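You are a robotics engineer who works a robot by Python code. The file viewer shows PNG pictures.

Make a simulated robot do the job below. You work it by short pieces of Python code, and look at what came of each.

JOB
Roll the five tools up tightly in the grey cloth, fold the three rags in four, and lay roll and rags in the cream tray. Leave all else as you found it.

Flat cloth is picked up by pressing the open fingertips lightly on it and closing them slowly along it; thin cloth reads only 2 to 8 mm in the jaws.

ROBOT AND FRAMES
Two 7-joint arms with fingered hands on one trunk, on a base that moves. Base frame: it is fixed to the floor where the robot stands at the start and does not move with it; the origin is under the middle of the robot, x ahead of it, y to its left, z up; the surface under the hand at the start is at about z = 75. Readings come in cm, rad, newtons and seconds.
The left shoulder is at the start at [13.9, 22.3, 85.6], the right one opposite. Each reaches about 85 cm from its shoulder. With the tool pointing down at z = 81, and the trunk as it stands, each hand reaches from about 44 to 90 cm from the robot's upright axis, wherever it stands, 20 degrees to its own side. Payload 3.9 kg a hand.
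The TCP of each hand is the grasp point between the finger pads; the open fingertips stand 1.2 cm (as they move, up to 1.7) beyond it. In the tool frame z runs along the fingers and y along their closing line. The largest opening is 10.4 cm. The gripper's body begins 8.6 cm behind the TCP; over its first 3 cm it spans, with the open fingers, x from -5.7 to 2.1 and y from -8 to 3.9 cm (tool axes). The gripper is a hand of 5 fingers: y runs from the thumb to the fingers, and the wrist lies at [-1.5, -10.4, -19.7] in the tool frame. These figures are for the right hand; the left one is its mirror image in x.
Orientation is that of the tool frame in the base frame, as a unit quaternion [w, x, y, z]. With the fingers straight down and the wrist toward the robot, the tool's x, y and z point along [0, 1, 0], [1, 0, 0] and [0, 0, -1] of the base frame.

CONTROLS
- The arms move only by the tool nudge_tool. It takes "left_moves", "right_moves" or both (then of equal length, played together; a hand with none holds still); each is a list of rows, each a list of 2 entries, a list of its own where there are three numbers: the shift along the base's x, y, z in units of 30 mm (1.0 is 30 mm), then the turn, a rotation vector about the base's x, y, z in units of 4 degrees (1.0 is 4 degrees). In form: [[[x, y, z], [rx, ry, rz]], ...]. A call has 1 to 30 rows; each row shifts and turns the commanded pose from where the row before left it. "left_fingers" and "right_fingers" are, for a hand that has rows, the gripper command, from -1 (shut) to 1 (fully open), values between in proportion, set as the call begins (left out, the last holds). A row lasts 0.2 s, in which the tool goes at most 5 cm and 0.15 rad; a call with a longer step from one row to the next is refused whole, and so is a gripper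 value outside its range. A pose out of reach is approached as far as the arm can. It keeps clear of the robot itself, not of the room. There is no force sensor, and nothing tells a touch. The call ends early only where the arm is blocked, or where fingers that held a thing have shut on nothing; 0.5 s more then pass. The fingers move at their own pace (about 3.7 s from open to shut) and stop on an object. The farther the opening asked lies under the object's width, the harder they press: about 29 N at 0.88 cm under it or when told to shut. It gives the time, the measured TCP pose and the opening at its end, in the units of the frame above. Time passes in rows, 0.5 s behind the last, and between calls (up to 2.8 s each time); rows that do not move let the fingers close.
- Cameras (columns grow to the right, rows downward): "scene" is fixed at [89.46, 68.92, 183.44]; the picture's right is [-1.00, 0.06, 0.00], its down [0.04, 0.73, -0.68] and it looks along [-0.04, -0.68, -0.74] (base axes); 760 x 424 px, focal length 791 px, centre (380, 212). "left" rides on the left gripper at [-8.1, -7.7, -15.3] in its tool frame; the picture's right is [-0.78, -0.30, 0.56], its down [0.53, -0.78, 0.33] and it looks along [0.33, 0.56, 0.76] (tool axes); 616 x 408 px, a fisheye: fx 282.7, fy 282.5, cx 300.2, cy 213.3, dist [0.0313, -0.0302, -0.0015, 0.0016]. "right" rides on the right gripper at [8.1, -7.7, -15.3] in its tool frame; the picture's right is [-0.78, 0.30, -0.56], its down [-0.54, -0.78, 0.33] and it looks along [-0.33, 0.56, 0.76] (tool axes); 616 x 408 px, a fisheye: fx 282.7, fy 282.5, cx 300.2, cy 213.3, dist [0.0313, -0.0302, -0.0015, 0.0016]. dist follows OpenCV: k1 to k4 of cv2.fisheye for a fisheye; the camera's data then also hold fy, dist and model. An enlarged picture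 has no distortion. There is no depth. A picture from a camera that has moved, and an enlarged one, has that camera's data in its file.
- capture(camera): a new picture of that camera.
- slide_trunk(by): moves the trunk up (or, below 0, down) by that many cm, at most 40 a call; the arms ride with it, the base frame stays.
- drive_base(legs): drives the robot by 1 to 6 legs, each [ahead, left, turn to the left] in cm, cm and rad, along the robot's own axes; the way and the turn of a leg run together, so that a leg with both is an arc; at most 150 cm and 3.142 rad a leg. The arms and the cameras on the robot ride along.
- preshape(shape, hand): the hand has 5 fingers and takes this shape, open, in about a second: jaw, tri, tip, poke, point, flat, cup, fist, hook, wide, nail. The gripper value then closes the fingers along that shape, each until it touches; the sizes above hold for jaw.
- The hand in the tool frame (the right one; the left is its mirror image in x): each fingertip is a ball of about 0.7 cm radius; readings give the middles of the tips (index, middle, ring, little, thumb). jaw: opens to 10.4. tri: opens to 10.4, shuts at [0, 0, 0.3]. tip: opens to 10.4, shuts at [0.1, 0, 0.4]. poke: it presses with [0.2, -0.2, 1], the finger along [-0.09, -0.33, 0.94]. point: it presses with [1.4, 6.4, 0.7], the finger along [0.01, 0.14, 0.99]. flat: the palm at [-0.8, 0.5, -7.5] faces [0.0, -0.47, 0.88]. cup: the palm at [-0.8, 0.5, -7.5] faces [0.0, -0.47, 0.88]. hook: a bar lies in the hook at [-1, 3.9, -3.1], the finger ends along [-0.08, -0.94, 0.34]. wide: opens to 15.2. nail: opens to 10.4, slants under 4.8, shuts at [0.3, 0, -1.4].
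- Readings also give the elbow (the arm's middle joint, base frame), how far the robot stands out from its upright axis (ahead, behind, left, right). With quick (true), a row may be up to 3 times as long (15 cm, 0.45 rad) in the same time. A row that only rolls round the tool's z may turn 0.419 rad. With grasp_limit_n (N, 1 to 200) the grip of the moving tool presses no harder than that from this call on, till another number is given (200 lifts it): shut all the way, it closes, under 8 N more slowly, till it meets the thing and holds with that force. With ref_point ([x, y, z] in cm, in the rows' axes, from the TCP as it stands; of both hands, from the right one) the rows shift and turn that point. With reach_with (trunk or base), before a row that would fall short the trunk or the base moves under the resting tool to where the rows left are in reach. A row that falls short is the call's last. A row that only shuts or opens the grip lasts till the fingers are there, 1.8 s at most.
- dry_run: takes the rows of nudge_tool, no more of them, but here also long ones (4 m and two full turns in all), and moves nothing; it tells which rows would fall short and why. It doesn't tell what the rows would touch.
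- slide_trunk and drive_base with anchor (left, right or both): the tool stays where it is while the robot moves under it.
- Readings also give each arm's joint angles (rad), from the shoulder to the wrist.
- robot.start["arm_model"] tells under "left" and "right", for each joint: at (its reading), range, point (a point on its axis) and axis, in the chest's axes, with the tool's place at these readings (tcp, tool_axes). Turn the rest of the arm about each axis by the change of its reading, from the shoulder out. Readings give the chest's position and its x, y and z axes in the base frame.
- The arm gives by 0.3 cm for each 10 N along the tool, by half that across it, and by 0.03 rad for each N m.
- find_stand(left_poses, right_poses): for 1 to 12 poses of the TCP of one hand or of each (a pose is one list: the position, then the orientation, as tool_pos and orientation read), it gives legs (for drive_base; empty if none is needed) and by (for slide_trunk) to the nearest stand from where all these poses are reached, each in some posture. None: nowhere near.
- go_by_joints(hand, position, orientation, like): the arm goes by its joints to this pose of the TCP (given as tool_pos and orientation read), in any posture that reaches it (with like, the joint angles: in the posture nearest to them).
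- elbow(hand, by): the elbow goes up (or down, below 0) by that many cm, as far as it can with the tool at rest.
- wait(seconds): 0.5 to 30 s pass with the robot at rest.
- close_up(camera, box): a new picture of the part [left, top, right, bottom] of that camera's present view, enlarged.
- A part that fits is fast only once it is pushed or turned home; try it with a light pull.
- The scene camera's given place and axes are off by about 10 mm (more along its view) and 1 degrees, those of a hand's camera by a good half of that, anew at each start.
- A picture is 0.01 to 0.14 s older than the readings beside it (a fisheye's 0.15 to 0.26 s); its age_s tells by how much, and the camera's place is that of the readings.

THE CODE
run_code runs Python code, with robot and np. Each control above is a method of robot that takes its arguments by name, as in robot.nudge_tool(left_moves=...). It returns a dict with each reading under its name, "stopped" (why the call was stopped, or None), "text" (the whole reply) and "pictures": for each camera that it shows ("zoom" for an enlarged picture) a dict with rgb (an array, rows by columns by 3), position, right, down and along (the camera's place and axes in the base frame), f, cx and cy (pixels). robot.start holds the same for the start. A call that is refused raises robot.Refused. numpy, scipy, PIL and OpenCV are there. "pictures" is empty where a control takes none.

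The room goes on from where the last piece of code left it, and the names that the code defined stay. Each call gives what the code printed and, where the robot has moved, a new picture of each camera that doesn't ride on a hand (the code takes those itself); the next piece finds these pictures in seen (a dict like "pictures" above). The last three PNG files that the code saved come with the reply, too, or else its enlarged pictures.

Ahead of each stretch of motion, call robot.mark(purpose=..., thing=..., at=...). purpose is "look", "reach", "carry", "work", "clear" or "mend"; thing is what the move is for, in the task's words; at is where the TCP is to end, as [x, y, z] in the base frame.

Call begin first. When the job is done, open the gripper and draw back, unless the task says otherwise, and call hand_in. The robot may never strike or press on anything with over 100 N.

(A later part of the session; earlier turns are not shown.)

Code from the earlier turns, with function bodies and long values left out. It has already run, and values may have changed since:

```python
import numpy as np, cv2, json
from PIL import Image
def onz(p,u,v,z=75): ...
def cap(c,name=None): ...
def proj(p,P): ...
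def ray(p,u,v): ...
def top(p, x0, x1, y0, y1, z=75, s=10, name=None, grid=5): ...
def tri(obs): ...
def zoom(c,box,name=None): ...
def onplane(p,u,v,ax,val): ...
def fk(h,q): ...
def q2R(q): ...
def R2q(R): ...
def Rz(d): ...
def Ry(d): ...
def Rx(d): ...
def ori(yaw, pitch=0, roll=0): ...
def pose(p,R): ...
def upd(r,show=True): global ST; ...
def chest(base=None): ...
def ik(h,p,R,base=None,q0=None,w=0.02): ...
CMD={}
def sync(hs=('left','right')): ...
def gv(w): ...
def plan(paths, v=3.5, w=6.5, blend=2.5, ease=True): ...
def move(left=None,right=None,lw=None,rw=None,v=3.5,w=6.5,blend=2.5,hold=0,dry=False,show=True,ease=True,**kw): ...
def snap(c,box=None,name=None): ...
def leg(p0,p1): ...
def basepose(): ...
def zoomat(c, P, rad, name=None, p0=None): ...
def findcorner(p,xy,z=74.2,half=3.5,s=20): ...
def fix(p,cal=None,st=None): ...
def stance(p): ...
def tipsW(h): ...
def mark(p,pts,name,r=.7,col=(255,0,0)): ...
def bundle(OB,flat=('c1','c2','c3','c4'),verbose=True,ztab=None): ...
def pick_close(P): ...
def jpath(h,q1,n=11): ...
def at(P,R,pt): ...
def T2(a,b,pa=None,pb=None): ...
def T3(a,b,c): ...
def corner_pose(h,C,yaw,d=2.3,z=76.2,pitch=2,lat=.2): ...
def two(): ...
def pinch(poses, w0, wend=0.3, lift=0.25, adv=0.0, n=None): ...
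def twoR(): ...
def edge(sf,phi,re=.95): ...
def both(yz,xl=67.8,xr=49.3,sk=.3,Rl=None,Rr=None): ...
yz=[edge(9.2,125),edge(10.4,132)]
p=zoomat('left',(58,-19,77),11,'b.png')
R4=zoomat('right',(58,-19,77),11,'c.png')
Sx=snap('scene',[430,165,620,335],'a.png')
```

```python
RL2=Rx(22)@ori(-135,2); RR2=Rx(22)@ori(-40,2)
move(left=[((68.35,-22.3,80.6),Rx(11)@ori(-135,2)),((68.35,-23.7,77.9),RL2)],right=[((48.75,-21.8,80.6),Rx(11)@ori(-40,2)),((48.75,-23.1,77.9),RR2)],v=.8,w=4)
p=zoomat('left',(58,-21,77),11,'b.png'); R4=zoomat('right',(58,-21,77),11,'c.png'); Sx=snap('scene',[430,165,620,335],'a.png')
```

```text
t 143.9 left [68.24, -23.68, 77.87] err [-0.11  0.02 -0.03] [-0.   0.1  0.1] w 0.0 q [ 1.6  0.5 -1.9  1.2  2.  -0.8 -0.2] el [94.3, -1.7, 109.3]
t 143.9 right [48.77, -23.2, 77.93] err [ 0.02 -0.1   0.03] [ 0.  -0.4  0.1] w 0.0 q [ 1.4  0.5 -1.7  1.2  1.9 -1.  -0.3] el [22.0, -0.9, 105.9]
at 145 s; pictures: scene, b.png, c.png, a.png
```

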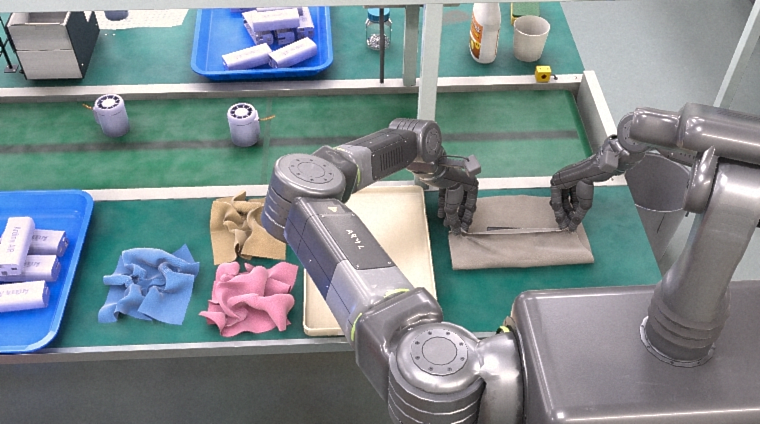

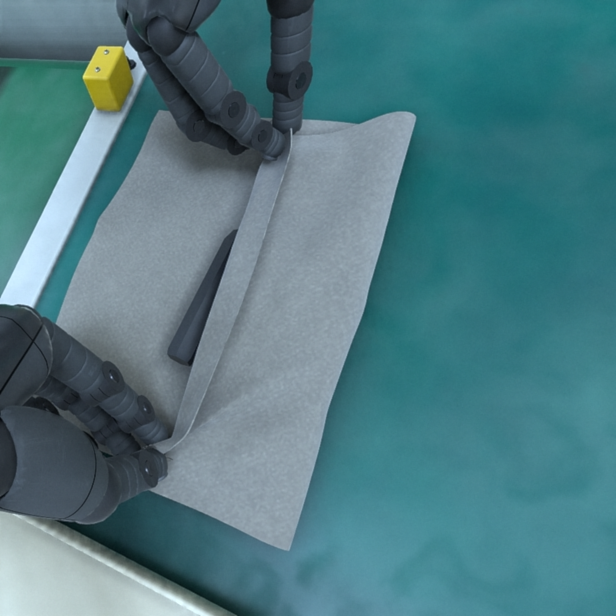

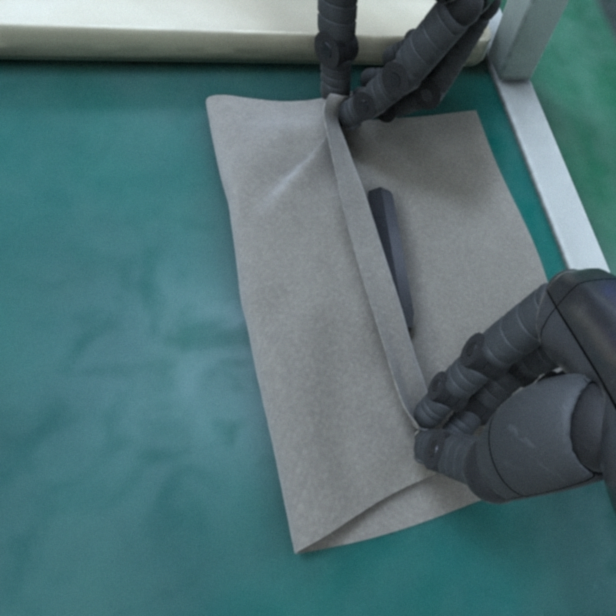

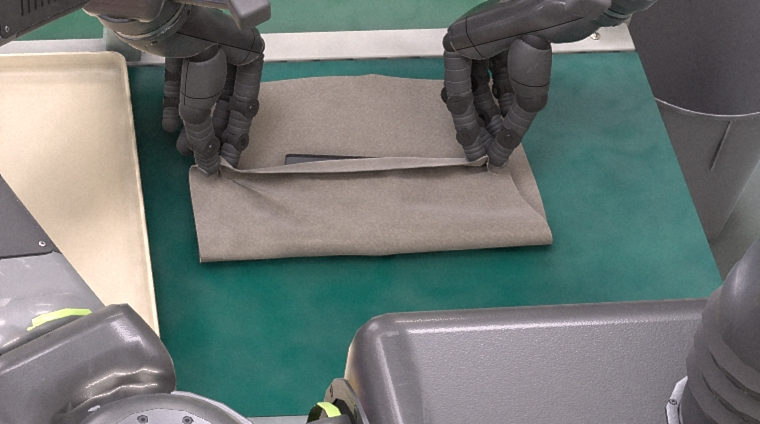

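```python
robot.mark(purpose='clear',thing='near edge of the grey cloth',at=[70,-21,84])
cl,cr=CMD['left'][0],CMD['right'][0]
move(left=[(cl+[0,-.5,0],None)],right=[(cr+[0,-.5,0],None)],lw=2.6,rw=2.6,v=.12,ease=False)
move(left=[(cl+[0,-.5,3],None),((71,-20,84),ori(-125,0))],right=[(cr+[0,-.5,3],None),((44,-19,84),ori(-50,0))],v=[1.5,3])
p=zoomat('left',(58,-21,77),12,'b.png'); R4=zoomat('right',(58,-21,77),12,'c.png'); Sx=snap('scene',[430,165,620,335]); top(fix(Sx),42,76,-38,-8,z=75.6,s=22,grid=2,name='a.png');
```

```text
t 147.6 left [68.32, -24.21, 77.86] err [-0.03 -0.01 -0.04] [-0.   0.1  0.1] w 2.51 q [ 1.6  0.5 -1.9  1.2  2.  -0.8 -0.2] el [94.0, -1.9, 109.1]
t 147.6 right [48.8, -23.61, 77.94] err [ 0.05 -0.01  0.04] [ 0.  -0.4  0.1] w 2.52 q [ 1.4  0.5 -1.7  1.2  1.9 -1.  -0.3] el [22.3, -1.0, 105.8]
t 149.5 left [70.95, -20.0, 83.93] err [-0.05  0.   -0.07] [-0.1  0.1 -0. ] w 2.51 q [ 1.9  0.7 -2.1  1.9  1.1 -0.6  0.8] el [101.2, 2.8, 116.6]
t 149.5 right [44.05, -19.02, 83.98] err [ 0.05 -0.02 -0.02] [-0.1 -0.4 -0. ] w 2.52 q [ 1.7  0.9 -1.8  1.9  1.2 -0.7  0.5] el [12.4, 5.3, 111.9]
at 150 s; pictures: scene, b.png, c.png, a.png
```

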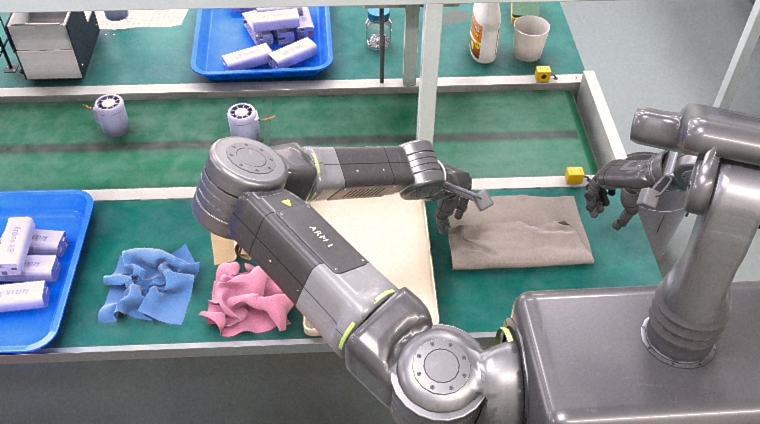

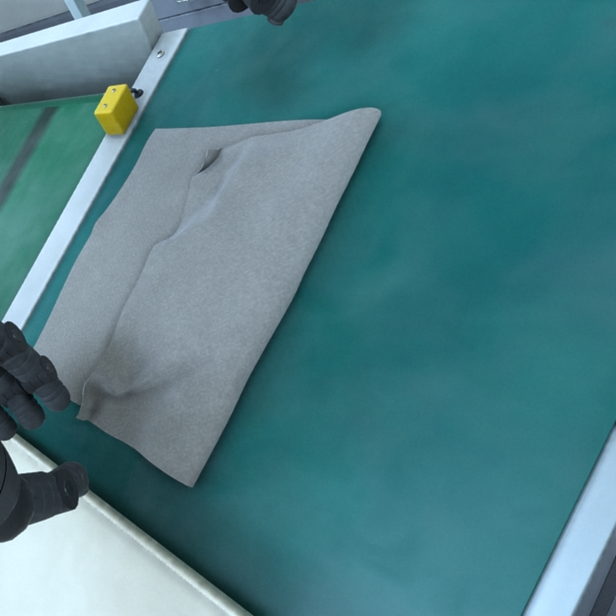

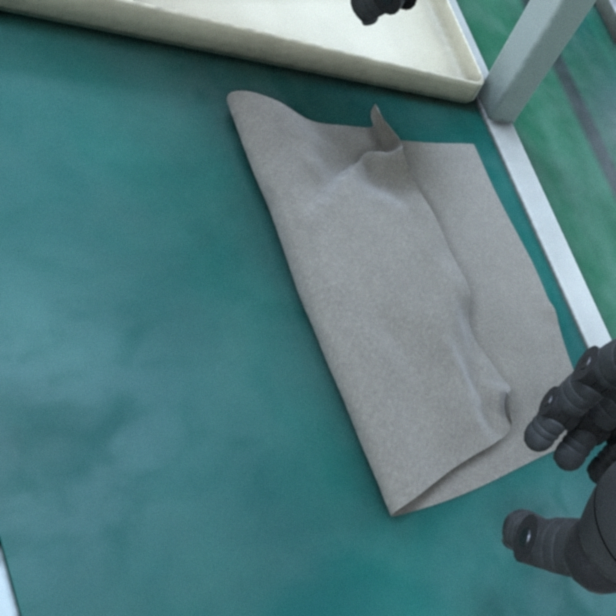

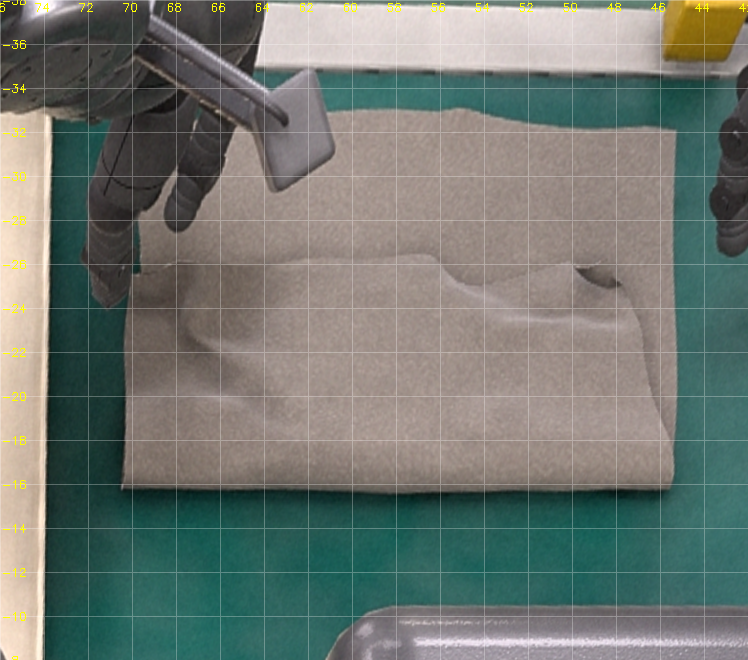

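```python
robot.mark(purpose='reach',thing='tools under the grey flap',at=[58.6,-20.7,76.45])
Rq=ori(-92,1)
move(left=[((60,-20.7,82.5),Rq),((58.6,-20.7,79.5),Rq)],right=[((38,-20,83),ori(-35,0)),(None,None)],lw=10.4,v=[1.2,1],hold=3)
p=zoomat('left',(58,-21,76),8); mark(p,tipsW('left'),'b.png'); R4=zoomat('right',(58,-21,77),8); mark(R4,tipsW('left'),'c.png'); print(tipsW('left').round(2))
top(fix(p),46,70,-32,-10,z=76.2,s=26,grid=2,name='a.png');
```

```text
t 153.8 left [58.58, -20.65, 79.46] err [-0.02  0.05 -0.04] [-0.3 -0.2  0.1] w 9.68 q [ 1.6  0.3 -2.   1.7  0.8 -1.2  1.7] el [87.9, -4.0, 110.8]
t 153.8 right [38.01, -19.99, 83.04] err [0.01 0.01 0.04] [ 0.2 -0.3  0.3] w 2.52 q [ 1.6  1.  -1.8  1.7  1.7 -0.7 -0.3] el [10.3, 7.7, 110.8]
[[ 57.75 -26.37  79.3 ]
 [ 59.53 -26.62  79.24]
 [ 61.2  -26.64  79.61]
 [ 62.69 -26.38  81.47]
 [ 58.81 -14.77  79.22]]
at 154 s; pictures: scene, b.png, c.png, a.png
```

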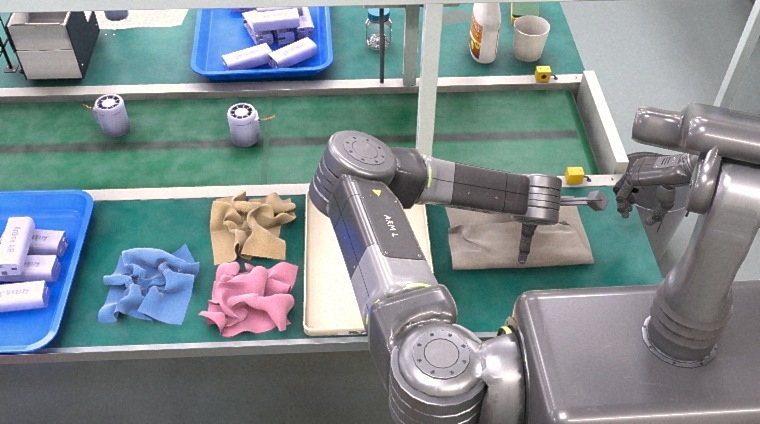

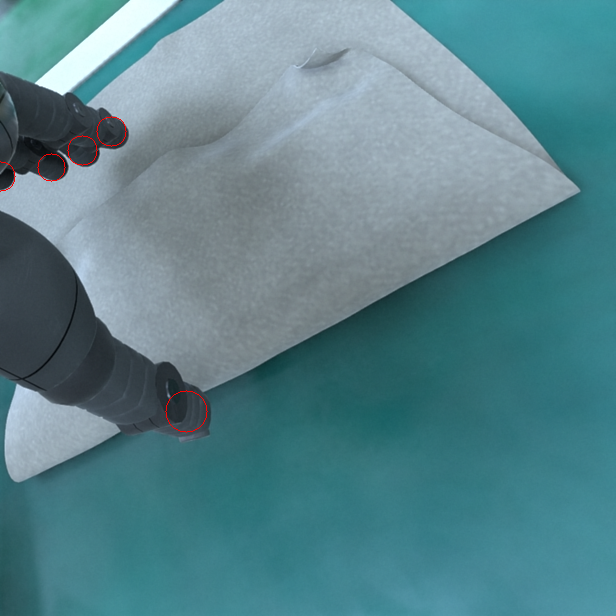

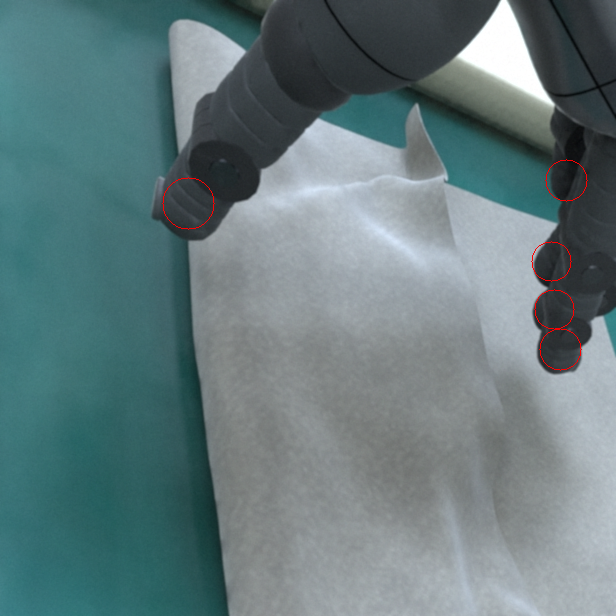

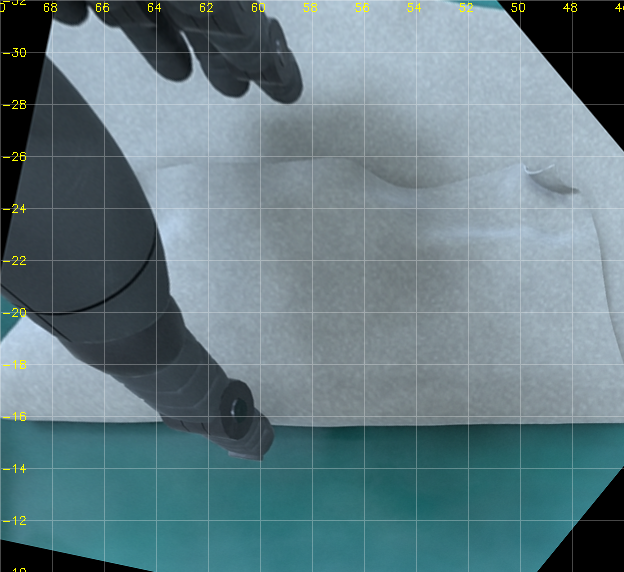

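```python
move(left=[((58.6,-20.55,76.45),None)],v=1)
robot.mark(purpose='work',thing='tools bunched inside the grey cloth',at=[58.6,-17.9,76.45])
ims=[];ims2=[]
def look2(P=(58,-20,77),r=7): ims.append(zoomat('right',P,r)['rgb']); ims2.append(zoomat('left',P,r)['rgb']); print(tipsW('left').round(2).tolist())
def show(name='b.png'):
    im=Image.fromarray(np.vstack([np.hstack(ims),np.hstack(ims2)])); im.resize((500*len(ims),1000)).save(name); ims.clear(); ims2.clear()
look2()
move(left=[((58.6,-19.85,76.45),None)],lw=8.6,v=.18,ease=False,grasp_limit_n=7); look2()
move(left=[((58.6,-19.25,76.45),None)],lw=7.4,v=.15,ease=False); look2(); show()
```

```text
t 157.6 left [58.57, -20.51, 76.42] err [-0.03  0.04 -0.03] [-0.3 -0.2 -0.1] w 9.68 q [ 1.6  0.3 -2.   1.7  0.7 -1.1  1.7] el [87.2, -4.0, 109.2]
[[57.72, -26.23, 76.26], [59.51, -26.48, 76.2], [61.18, -26.51, 76.57], [62.67, -26.25, 78.43], [58.81, -14.63, 76.18]]
t 159.1 left [58.53, -19.75, 76.47] err [-0.07  0.1   0.02] [-0.4 -0.2 -0.1] w 8.83 q [ 1.6  0.3 -2.   1.7  0.7 -1.1  1.8] el [87.4, -3.9, 109.2]
[[57.69, -24.79, 76.1], [59.49, -24.99, 76.2], [61.12, -25.01, 76.56], [62.58, -24.75, 78.04], [58.71, -15.12, 75.96]]
t 160.1 left [58.54, -19.29, 76.48] err [-0.06 -0.04  0.03] [-0.5 -0.2  0.1] w 8.91 q [ 1.6  0.3 -2.   1.7  0.7 -1.2  1.8] el [87.5, -3.9, 109.1]
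[[57.71, -24.34, 76.12], [59.51, -24.52, 76.22], [61.21, -24.37, 76.62], [62.6, -24.28, 78.06], [58.68, -14.68, 75.95]]
at 160 s; pictures: scene, b.png
```

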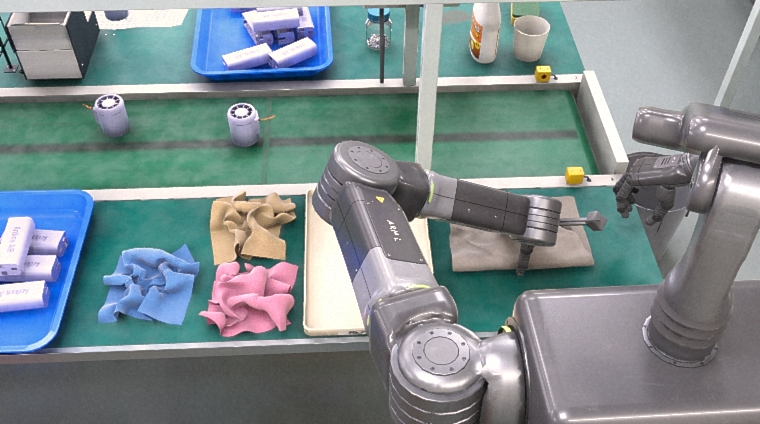

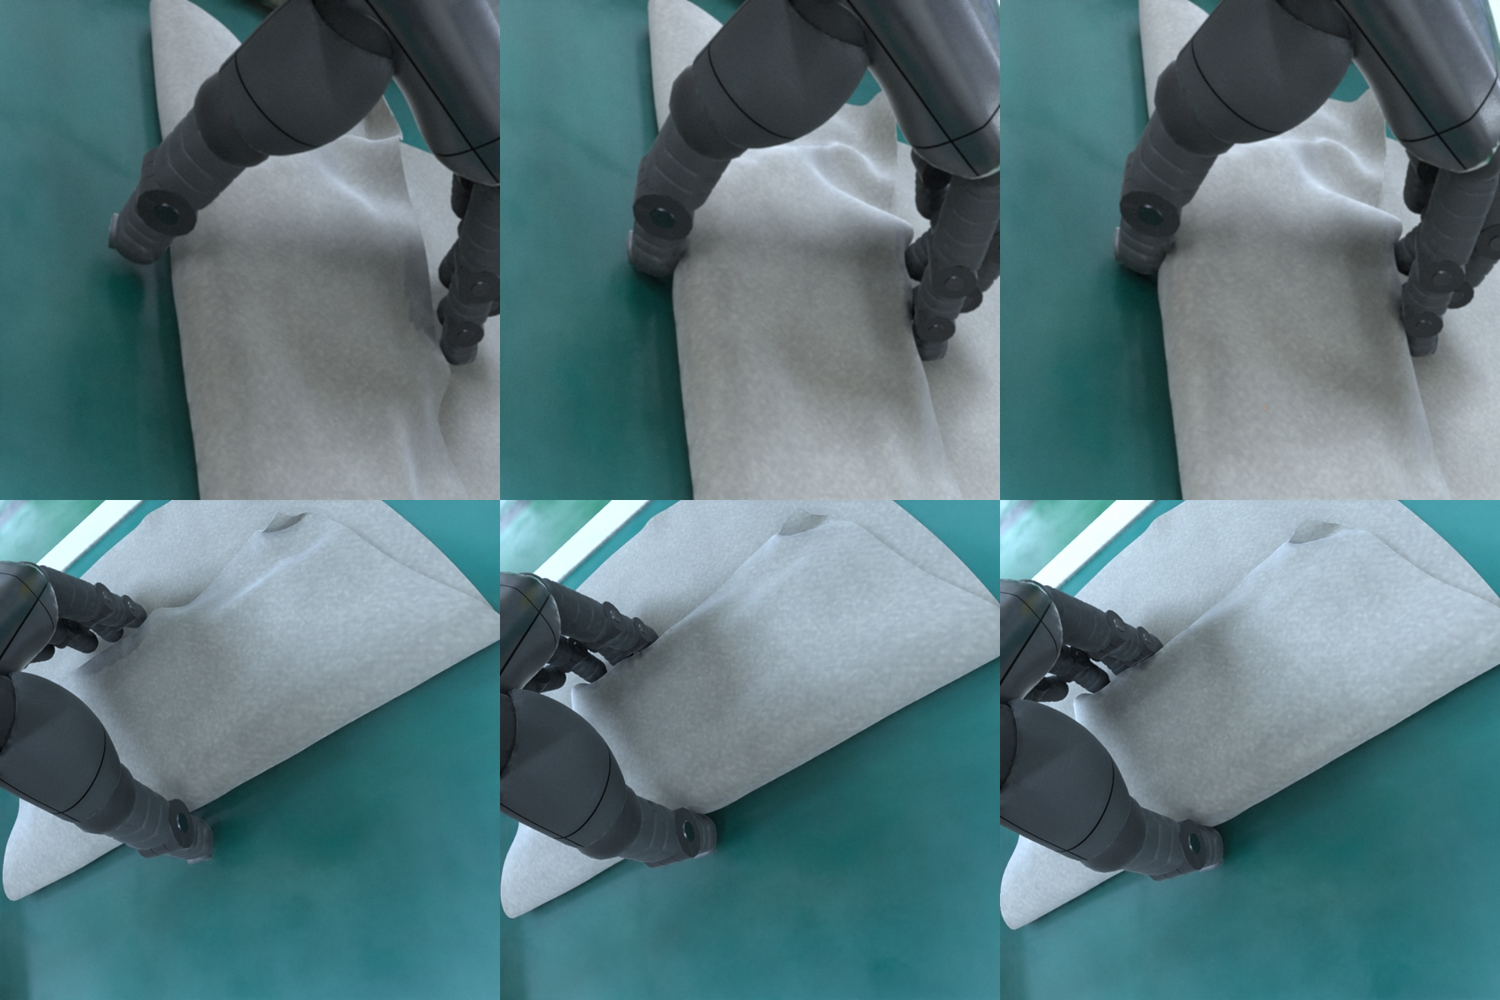

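```python
move(left=[((58.6,-19.3,77.3),None)],lw=6.6,v=.15,ease=False,hold=3); look2()
move(left=[((58.6,-19.3,77.85),None)],lw=5.2,v=.12,ease=False,hold=3); look2(); show()
```

```text
t 165.4 left [58.57, -19.31, 77.29] err [-0.03 -0.01 -0.01] [-0.4 -0.2 -0.1] w 8.13 q [ 1.6  0.3 -2.   1.7  0.7 -1.2  1.8] el [87.7, -3.9, 109.6]
[[57.84, -24.25, 76.91], [59.46, -24.37, 77.04], [61.15, -24.0, 77.38], [62.61, -24.13, 78.78], [58.64, -15.21, 76.81]]
t 167.8 left [58.55, -19.22, 77.83] err [-0.05  0.08 -0.02] [-0.4 -0.2 -0.1] w 4.48 q [ 1.6  0.3 -2.   1.7  0.7 -1.2  1.7] el [87.8, -3.9, 109.8]
[[57.82, -22.5, 77.47], [59.51, -22.39, 77.5], [61.17, -22.15, 77.98], [62.63, -22.28, 79.13], [58.63, -16.71, 77.64]]
at 168 s; pictures: scene, b.png
```

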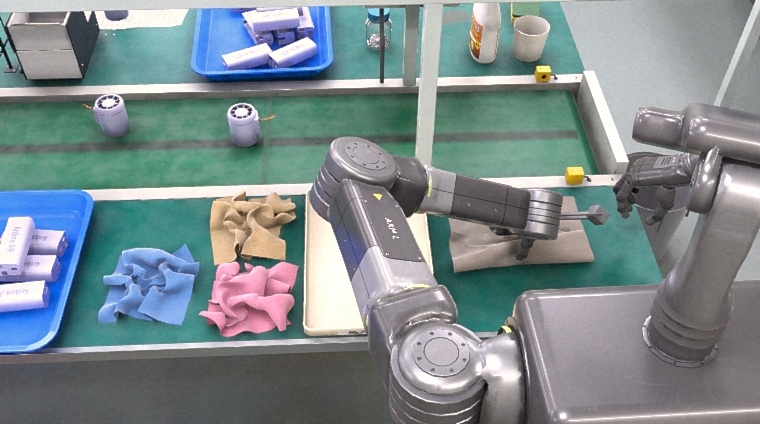

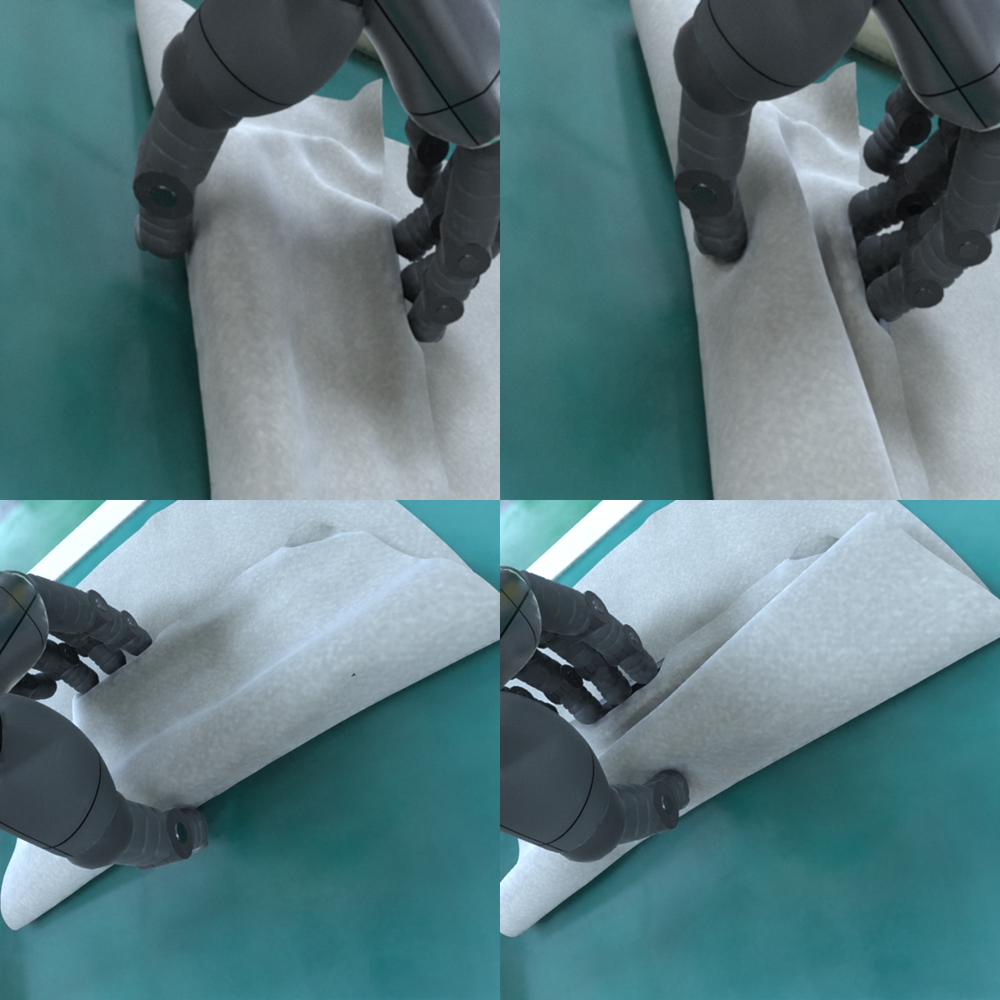

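```python
p=zoomat('left',(55,-20,77),10,'b.png'); R4=zoomat('right',(55,-20,77),10,'c.png'); Sx=snap('scene',[430,180,620,290],'a.png')
```

```text
at 168 s; pictures: b.png, c.png, a.png
```

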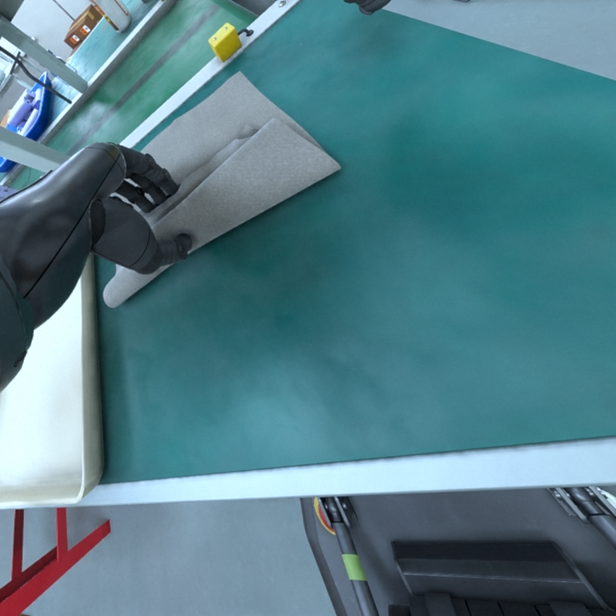

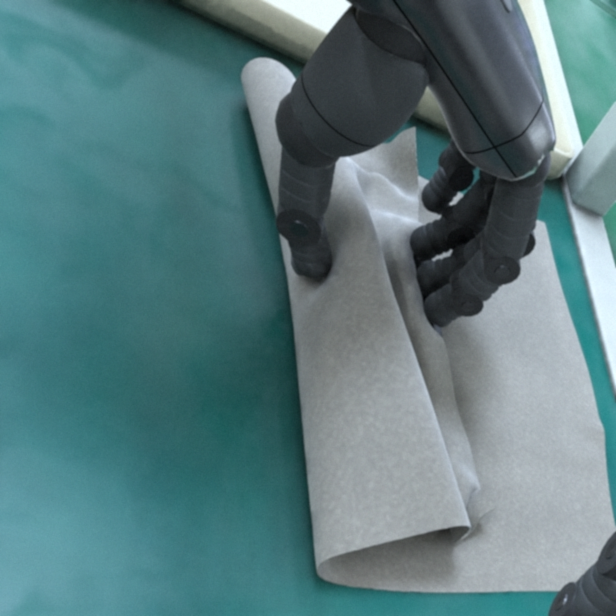

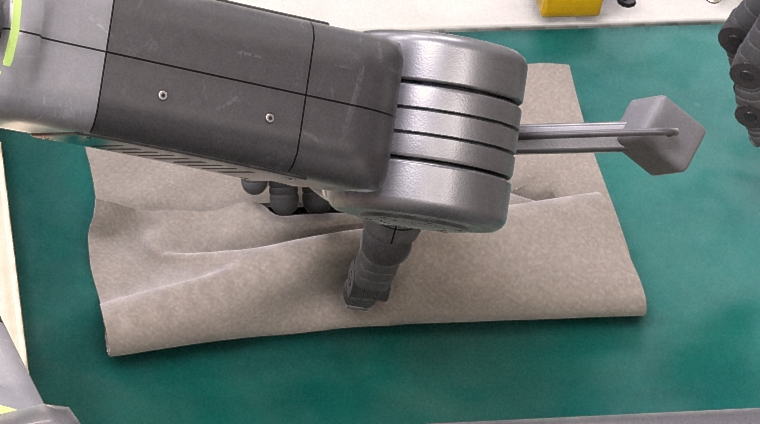

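```python
robot.mark(purpose='look',thing='tools inside the grey cloth',at=[24,-31,72])
Rv=ori(-42,12)
path=[((26,-27,82),ori(-40,8)),((24,-31,72),Rv)]
move(right=path,dry=True); move(right=path)
R4=zoomat('right',(48,-20,76.5),5,'c.png'); print(fix(R4)['position'])
```

```text
dry 9 every row is in reach
right fingertips at the last pose, as now bent (base frame): [[25.9, -31.9, 72.1], [24.8, -33.2, 72.1], [23.7, -34.5, 72.5], [22.6, -35.5, 73.7], [22.5, -29.7, 71.3]]
t 170.8 right [23.99, -31.11, 72.08] err [-0.01 -0.11  0.08] [ 0.1 -0.2  0.5] w 2.52 q [ 1.2  0.7 -1.4  0.7  2.4 -0.8 -1.4] el [15.4, 5.5, 100.4]
[ 20.83878877 -17.11497144  85.72715028]
at 171 s; pictures: scene, c.png
```

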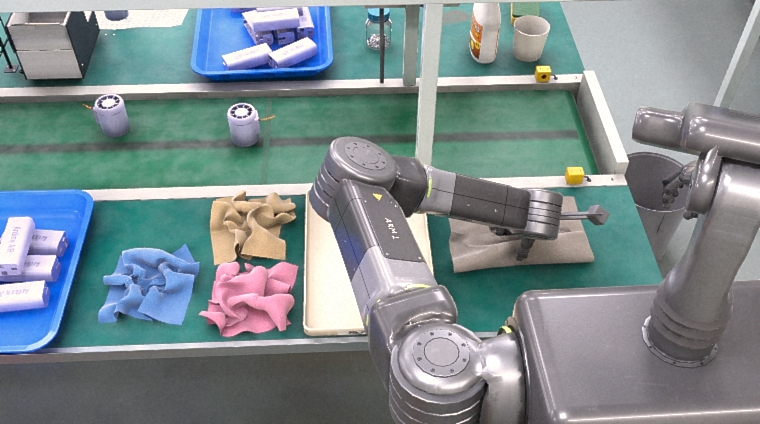

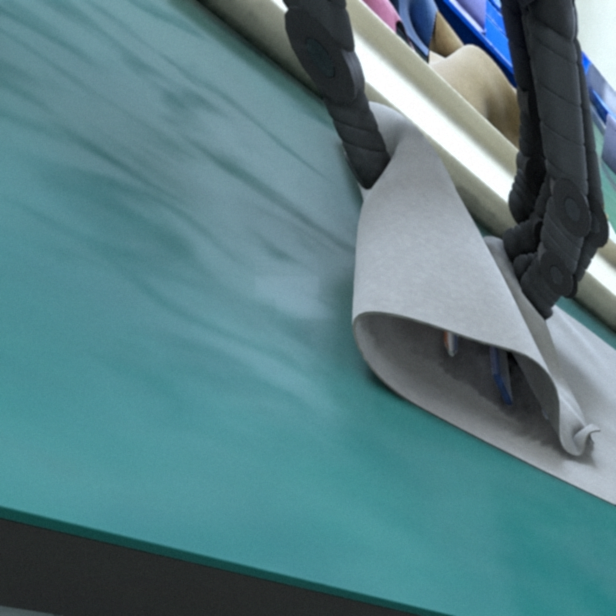

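```python
def side(p,x,y0,y1,z0,z1,s=50,name=None,gain=1.):
    q=fix(p); ys=np.arange(y1,y0,-1/s); zs=np.arange(z1,z0,-1/s); Y,Z=np.meshgrid(ys,zs)
    uv=proj(q,np.stack([np.full_like(Y,x),Y,Z],-1)).astype(np.float32)
    im=cv2.remap(q['rgb'],uv[...,0],uv[...,1],cv2.INTER_CUBIC); im=(255*(im/255.)**(1/gain)).astype(np.uint8); ov=im.copy()
    for y in range(int(np.ceil(y0)),int(y1)+1): c=int((y1-y)*s); cv2.line(ov,(c,0),(c,im.shape[0]),(255,255,255),1)
    for z in range(int(np.ceil(z0)),int(z1)+1): c=int((z1-z)*s); cv2.line(ov,(0,c),(im.shape[1],c),(255,255,255),1)
    im=cv2.addWeighted(im,.8,ov,.2,0)
    for y in range(int(np.ceil(y0)),int(y1)+1): cv2.putText(im,str(y),(int((y1-y)*s)-12,11),0,.38,(255,255,0),1)
    for z in range(int(np.ceil(z0)),int(z1)+1): cv2.putText(im,str(z),(1,int((z1-z)*s)+4),0,.38,(255,255,0),1)
    if name: Image.fromarray(im).save(name)
    return im
side(R4,46,-28,-13,73,85,s=55,name='a.png',gain=1.4)
p=zoomat('left',(53,-20,77),6,'b.png'); top(fix(p),44,66,-30,-12,z=78,s=30,grid=2,name='c.png');
```

```text
at 171 s; pictures: a.png, b.png, c.png
```

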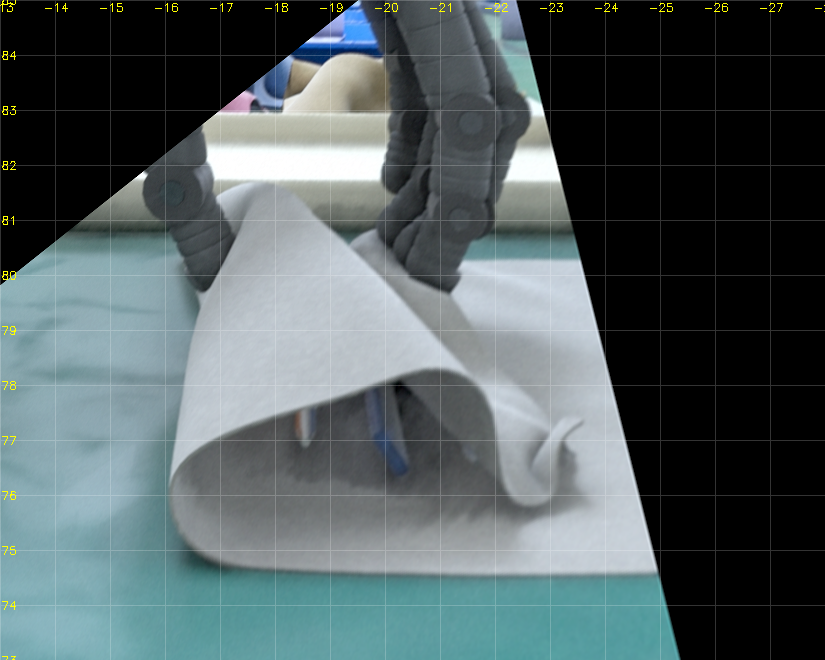

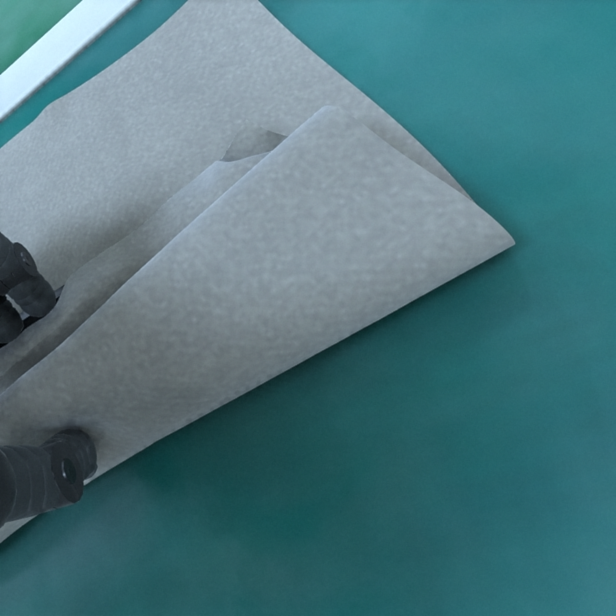

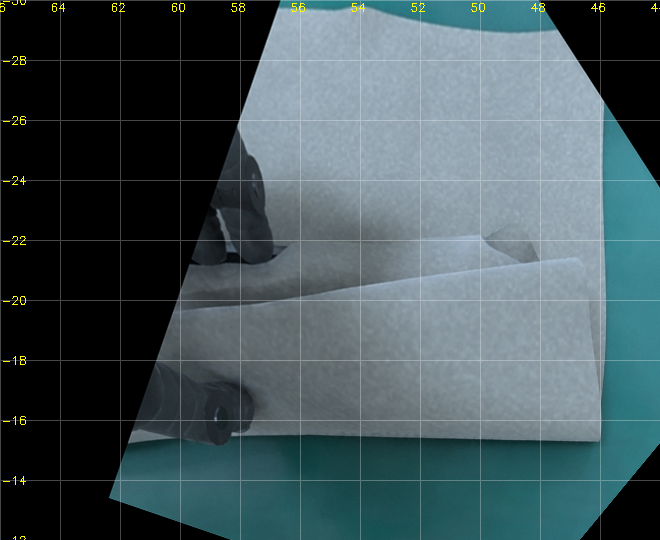

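```python
robot.mark(purpose='work',thing='tools bunched inside the grey cloth',at=[58.6,-19.3,77.6])
views_=[]
def sv(x=46):
    q=zoomat('right',(50,-20,78),6); views_.append(side(q,x,-27,-13,73.5,83.5,s=42,gain=1.4)); print(tipsW('left').round(2).tolist()); return q
def shows(name='a.png'):
    v=views_[:]; views_.clear()
    if len(v)%2: v.append(np.zeros_like(v[0]))
    Image.fromarray(np.vstack([np.hstack(v[i:i+2]) for i in range(0,len(v),2)])).save(name)
sv()
move(left=[((58.6,-19.3,77.65),None)],lw=3.9,v=.07,ease=False,hold=3,grasp_limit_n=4); sv(); shows()
p=zoomat('left',(56,-20,77),7,'b.png'); Sx=snap('scene',[430,180,620,290],'c.png')
```

```text
[[57.83, -22.5, 77.46], [59.52, -22.39, 77.49], [61.15, -21.95, 77.92], [62.64, -22.28, 79.12], [58.64, -16.66, 77.64]]
t 172.4 left [58.56, -19.21, 77.59] err [-0.04  0.09 -0.06] [-0.  -0.2 -0.1] w 3.9 q [ 1.6  0.3 -2.   1.7  0.7 -1.2  1.7] el [87.8, -3.9, 109.7]
[[57.86, -22.11, 77.32], [59.49, -21.94, 77.34], [61.15, -21.68, 77.61], [62.59, -21.86, 78.89], [58.65, -16.99, 77.38]]
at 173 s; pictures: scene, a.png, b.png, c.png
```

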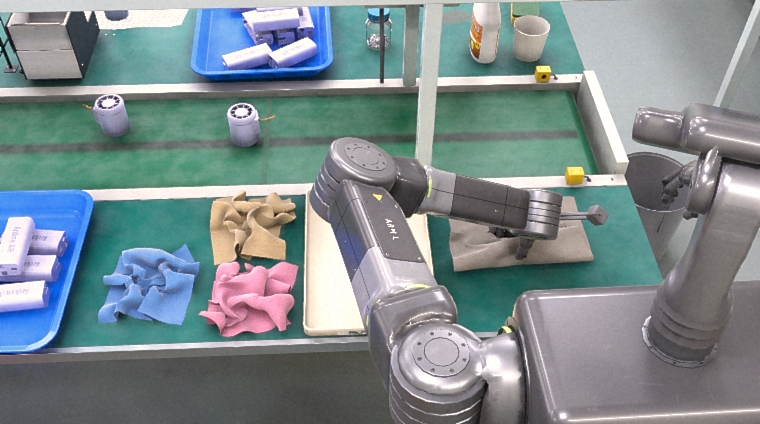

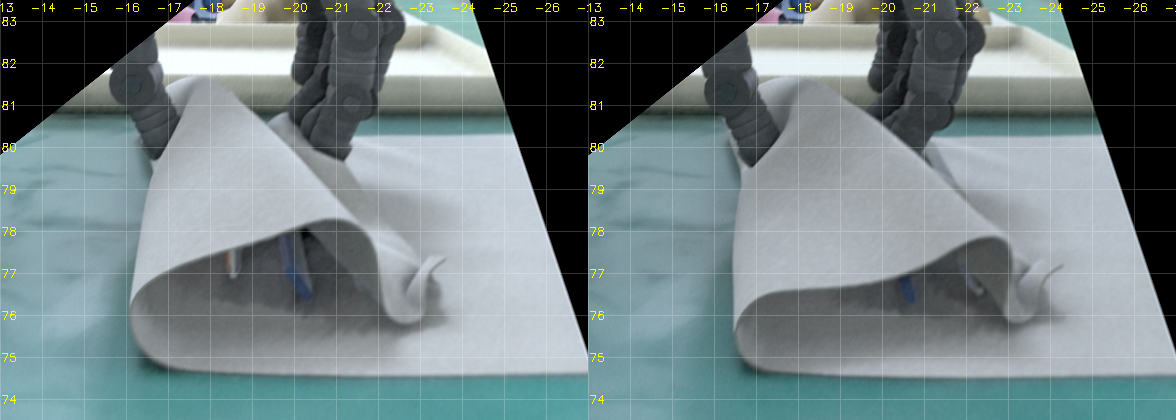

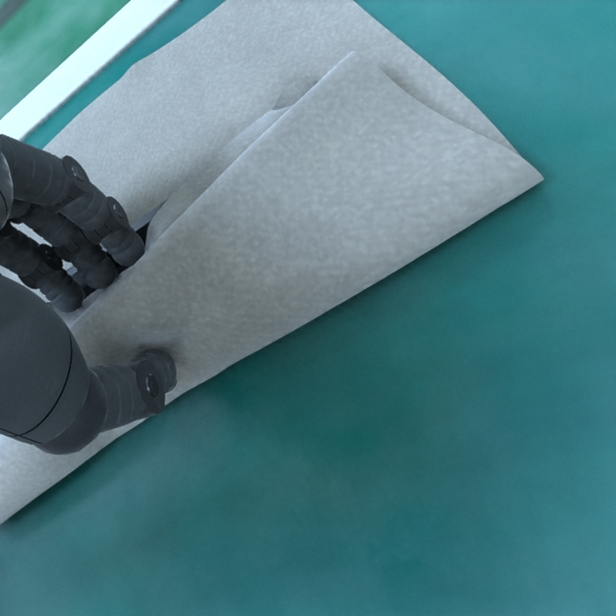

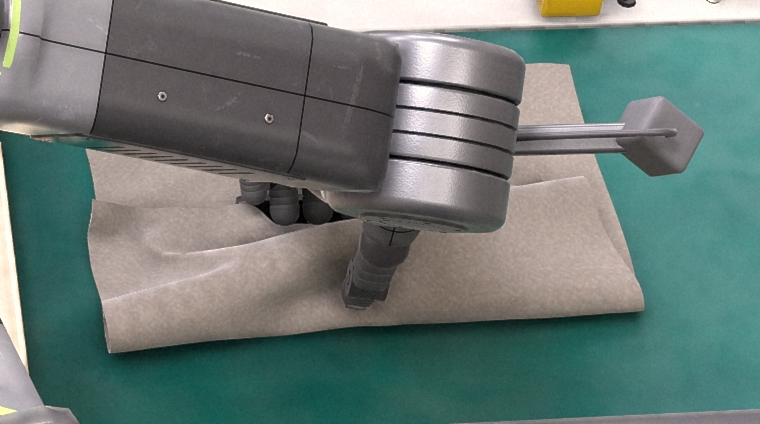

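```python
robot.mark(purpose='clear',thing='tools bunched inside the grey cloth',at=[58.6,-19.3,81])
move(left=[((58.6,-19.3,78.1),None),((58.6,-19.3,81.5),None)],lw=7.5,v=[.15,.8],ease=False,blend=.2); sv(); shows()
p=zoomat('left',(56,-20,77),9,'b.png'); Sx=snap('scene',[430,180,620,290],'c.png')
```

```text
t 174.6 left [58.53, -19.18, 81.42] err [-0.07  0.12 -0.08] [-0.  -0.2 -0.1] w 7.48 q [ 1.7  0.3 -1.9  1.8  0.8 -1.2  1.7] el [88.4, -3.9, 112.1]
[[57.78, -23.54, 81.14], [59.47, -23.64, 80.99], [61.23, -23.75, 81.55], [62.64, -23.9, 82.89], [58.73, -14.71, 81.11]]
at 175 s; pictures: scene, a.png, b.png, c.png
```

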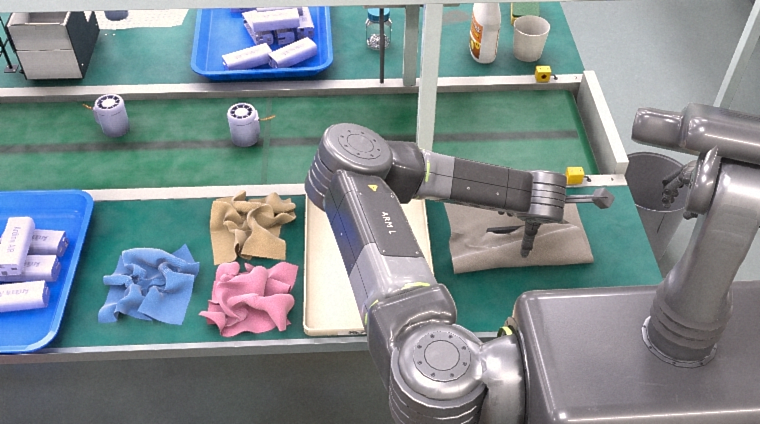

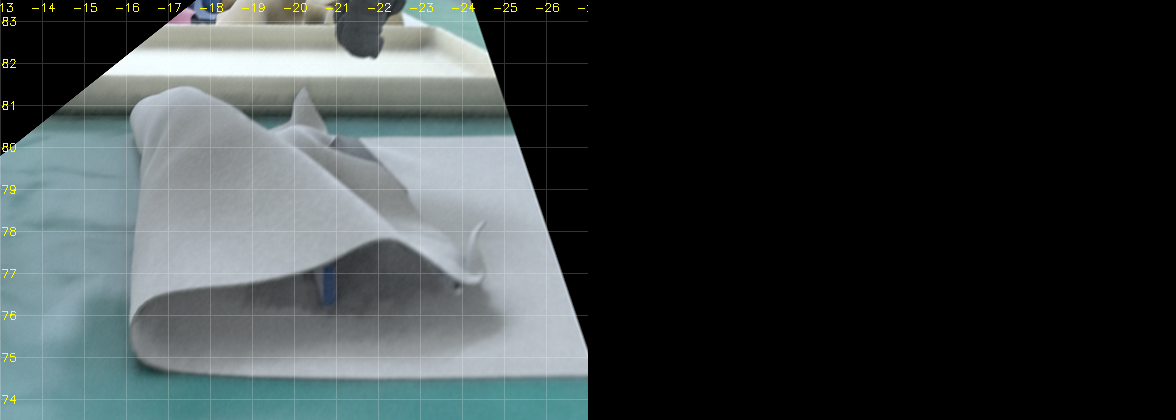

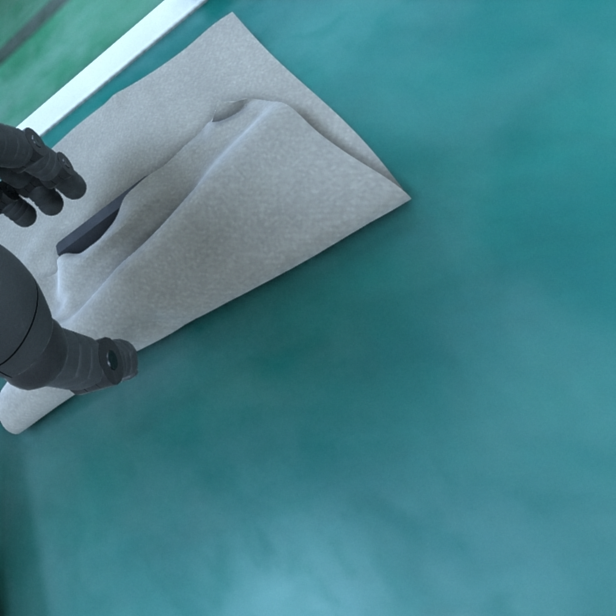

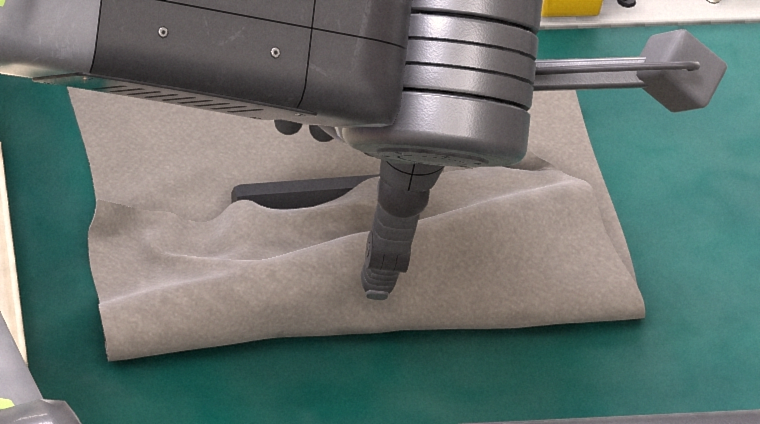

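```python
a=top(fix(Sx),42,74,-32,-11,z=76.2,s=20,grid=2); b=top(fix(Sx),42,74,-32,-11,z=77.8,s=20,grid=2)
c=top(fix(p),42,74,-32,-11,z=76.2,s=20,grid=2); d=top(fix(p),42,74,-32,-11,z=77.8,s=20,grid=2)
Image.fromarray(np.vstack([np.hstack([a,b]),np.hstack([c,d])])).save('a.png')
R4=zoomat('right',(54,-21,78),5,'b.png')
```

```text
at 175 s; pictures: a.png, b.png
```

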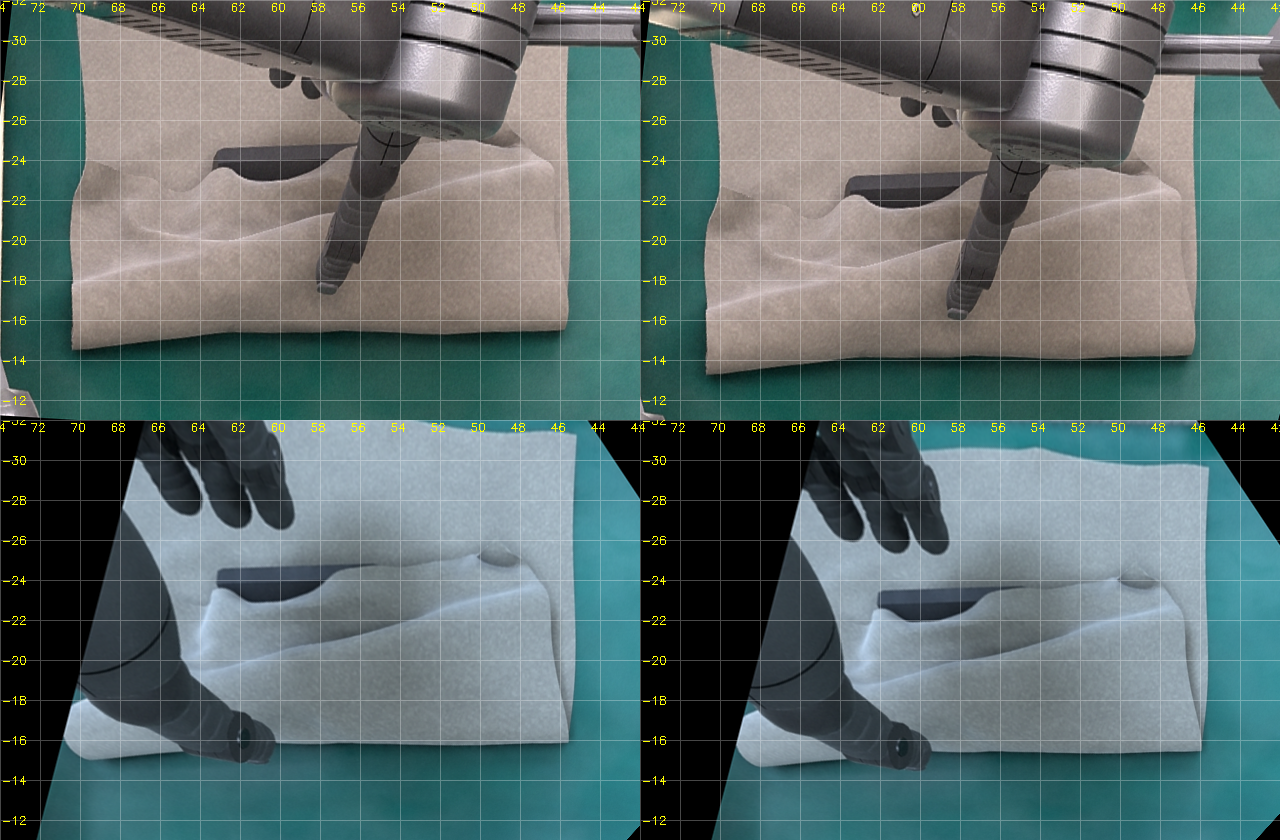

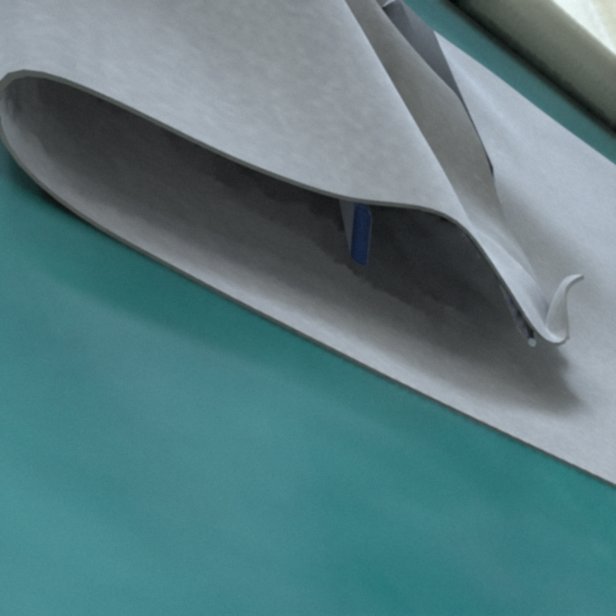

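```python
robot.mark(purpose='work',thing='tools bunched inside the grey cloth',at=[59,-17.5,76.4])
Rq=ori(-90,1)
move(left=[((59,-19.7,80),Rq),((59,-19.7,76.35),Rq)],lw=10.4,v=[.25,1.2],ease=False,blend=.3); sv()
move(left=[((59,-18.7,76.35),None)],lw=8.9,v=.16,ease=False,grasp_limit_n=7); sv()
move(left=[((59,-17.8,76.35),None)],lw=7.3,v=.15,ease=False); sv(); shows()
p=zoomat('left',(56,-20,77),9,'b.png'); Sx=snap('scene',[430,180,620,290],'c.png')
```

```text
t 177.2 left [58.94, -19.59, 76.31] err [-0.06  0.11 -0.04] [-0.  -0.3 -0.3] w 9.52 q [ 1.6  0.3 -2.   1.7  0.7 -1.2  1.8] el [87.5, -3.9, 109.0]
[[58.32, -25.49, 76.18], [60.06, -25.5, 75.96], [61.69, -25.6, 76.44], [63.22, -25.29, 78.35], [58.99, -13.61, 76.08]]
t 178.9 left [58.97, -18.7, 76.27] err [-0.03  0.   -0.08] [-0.  -0.3 -0.3] w 8.84 q [ 1.6  0.3 -2.   1.7  0.7 -1.2  1.8] el [87.7, -3.9, 108.8]
[[58.38, -23.89, 75.98], [60.1, -23.88, 75.95], [61.82, -23.92, 76.37], [63.21, -23.98, 77.98], [59.1, -13.55, 75.91]]
t 180.7 left [58.94, -17.76, 76.28] err [-0.06  0.04 -0.07] [-0.  -0.3 -0.3] w 7.14 q [ 1.6  0.3 -2.   1.8  0.7 -1.2  1.8] el [87.8, -3.8, 108.7]
[[58.33, -22.15, 75.96], [60.06, -22.19, 75.96], [61.79, -22.18, 76.35], [63.19, -22.37, 77.71], [58.9, -13.32, 75.92]]
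at 181 s; pictures: scene, a.png, b.png, c.png
```

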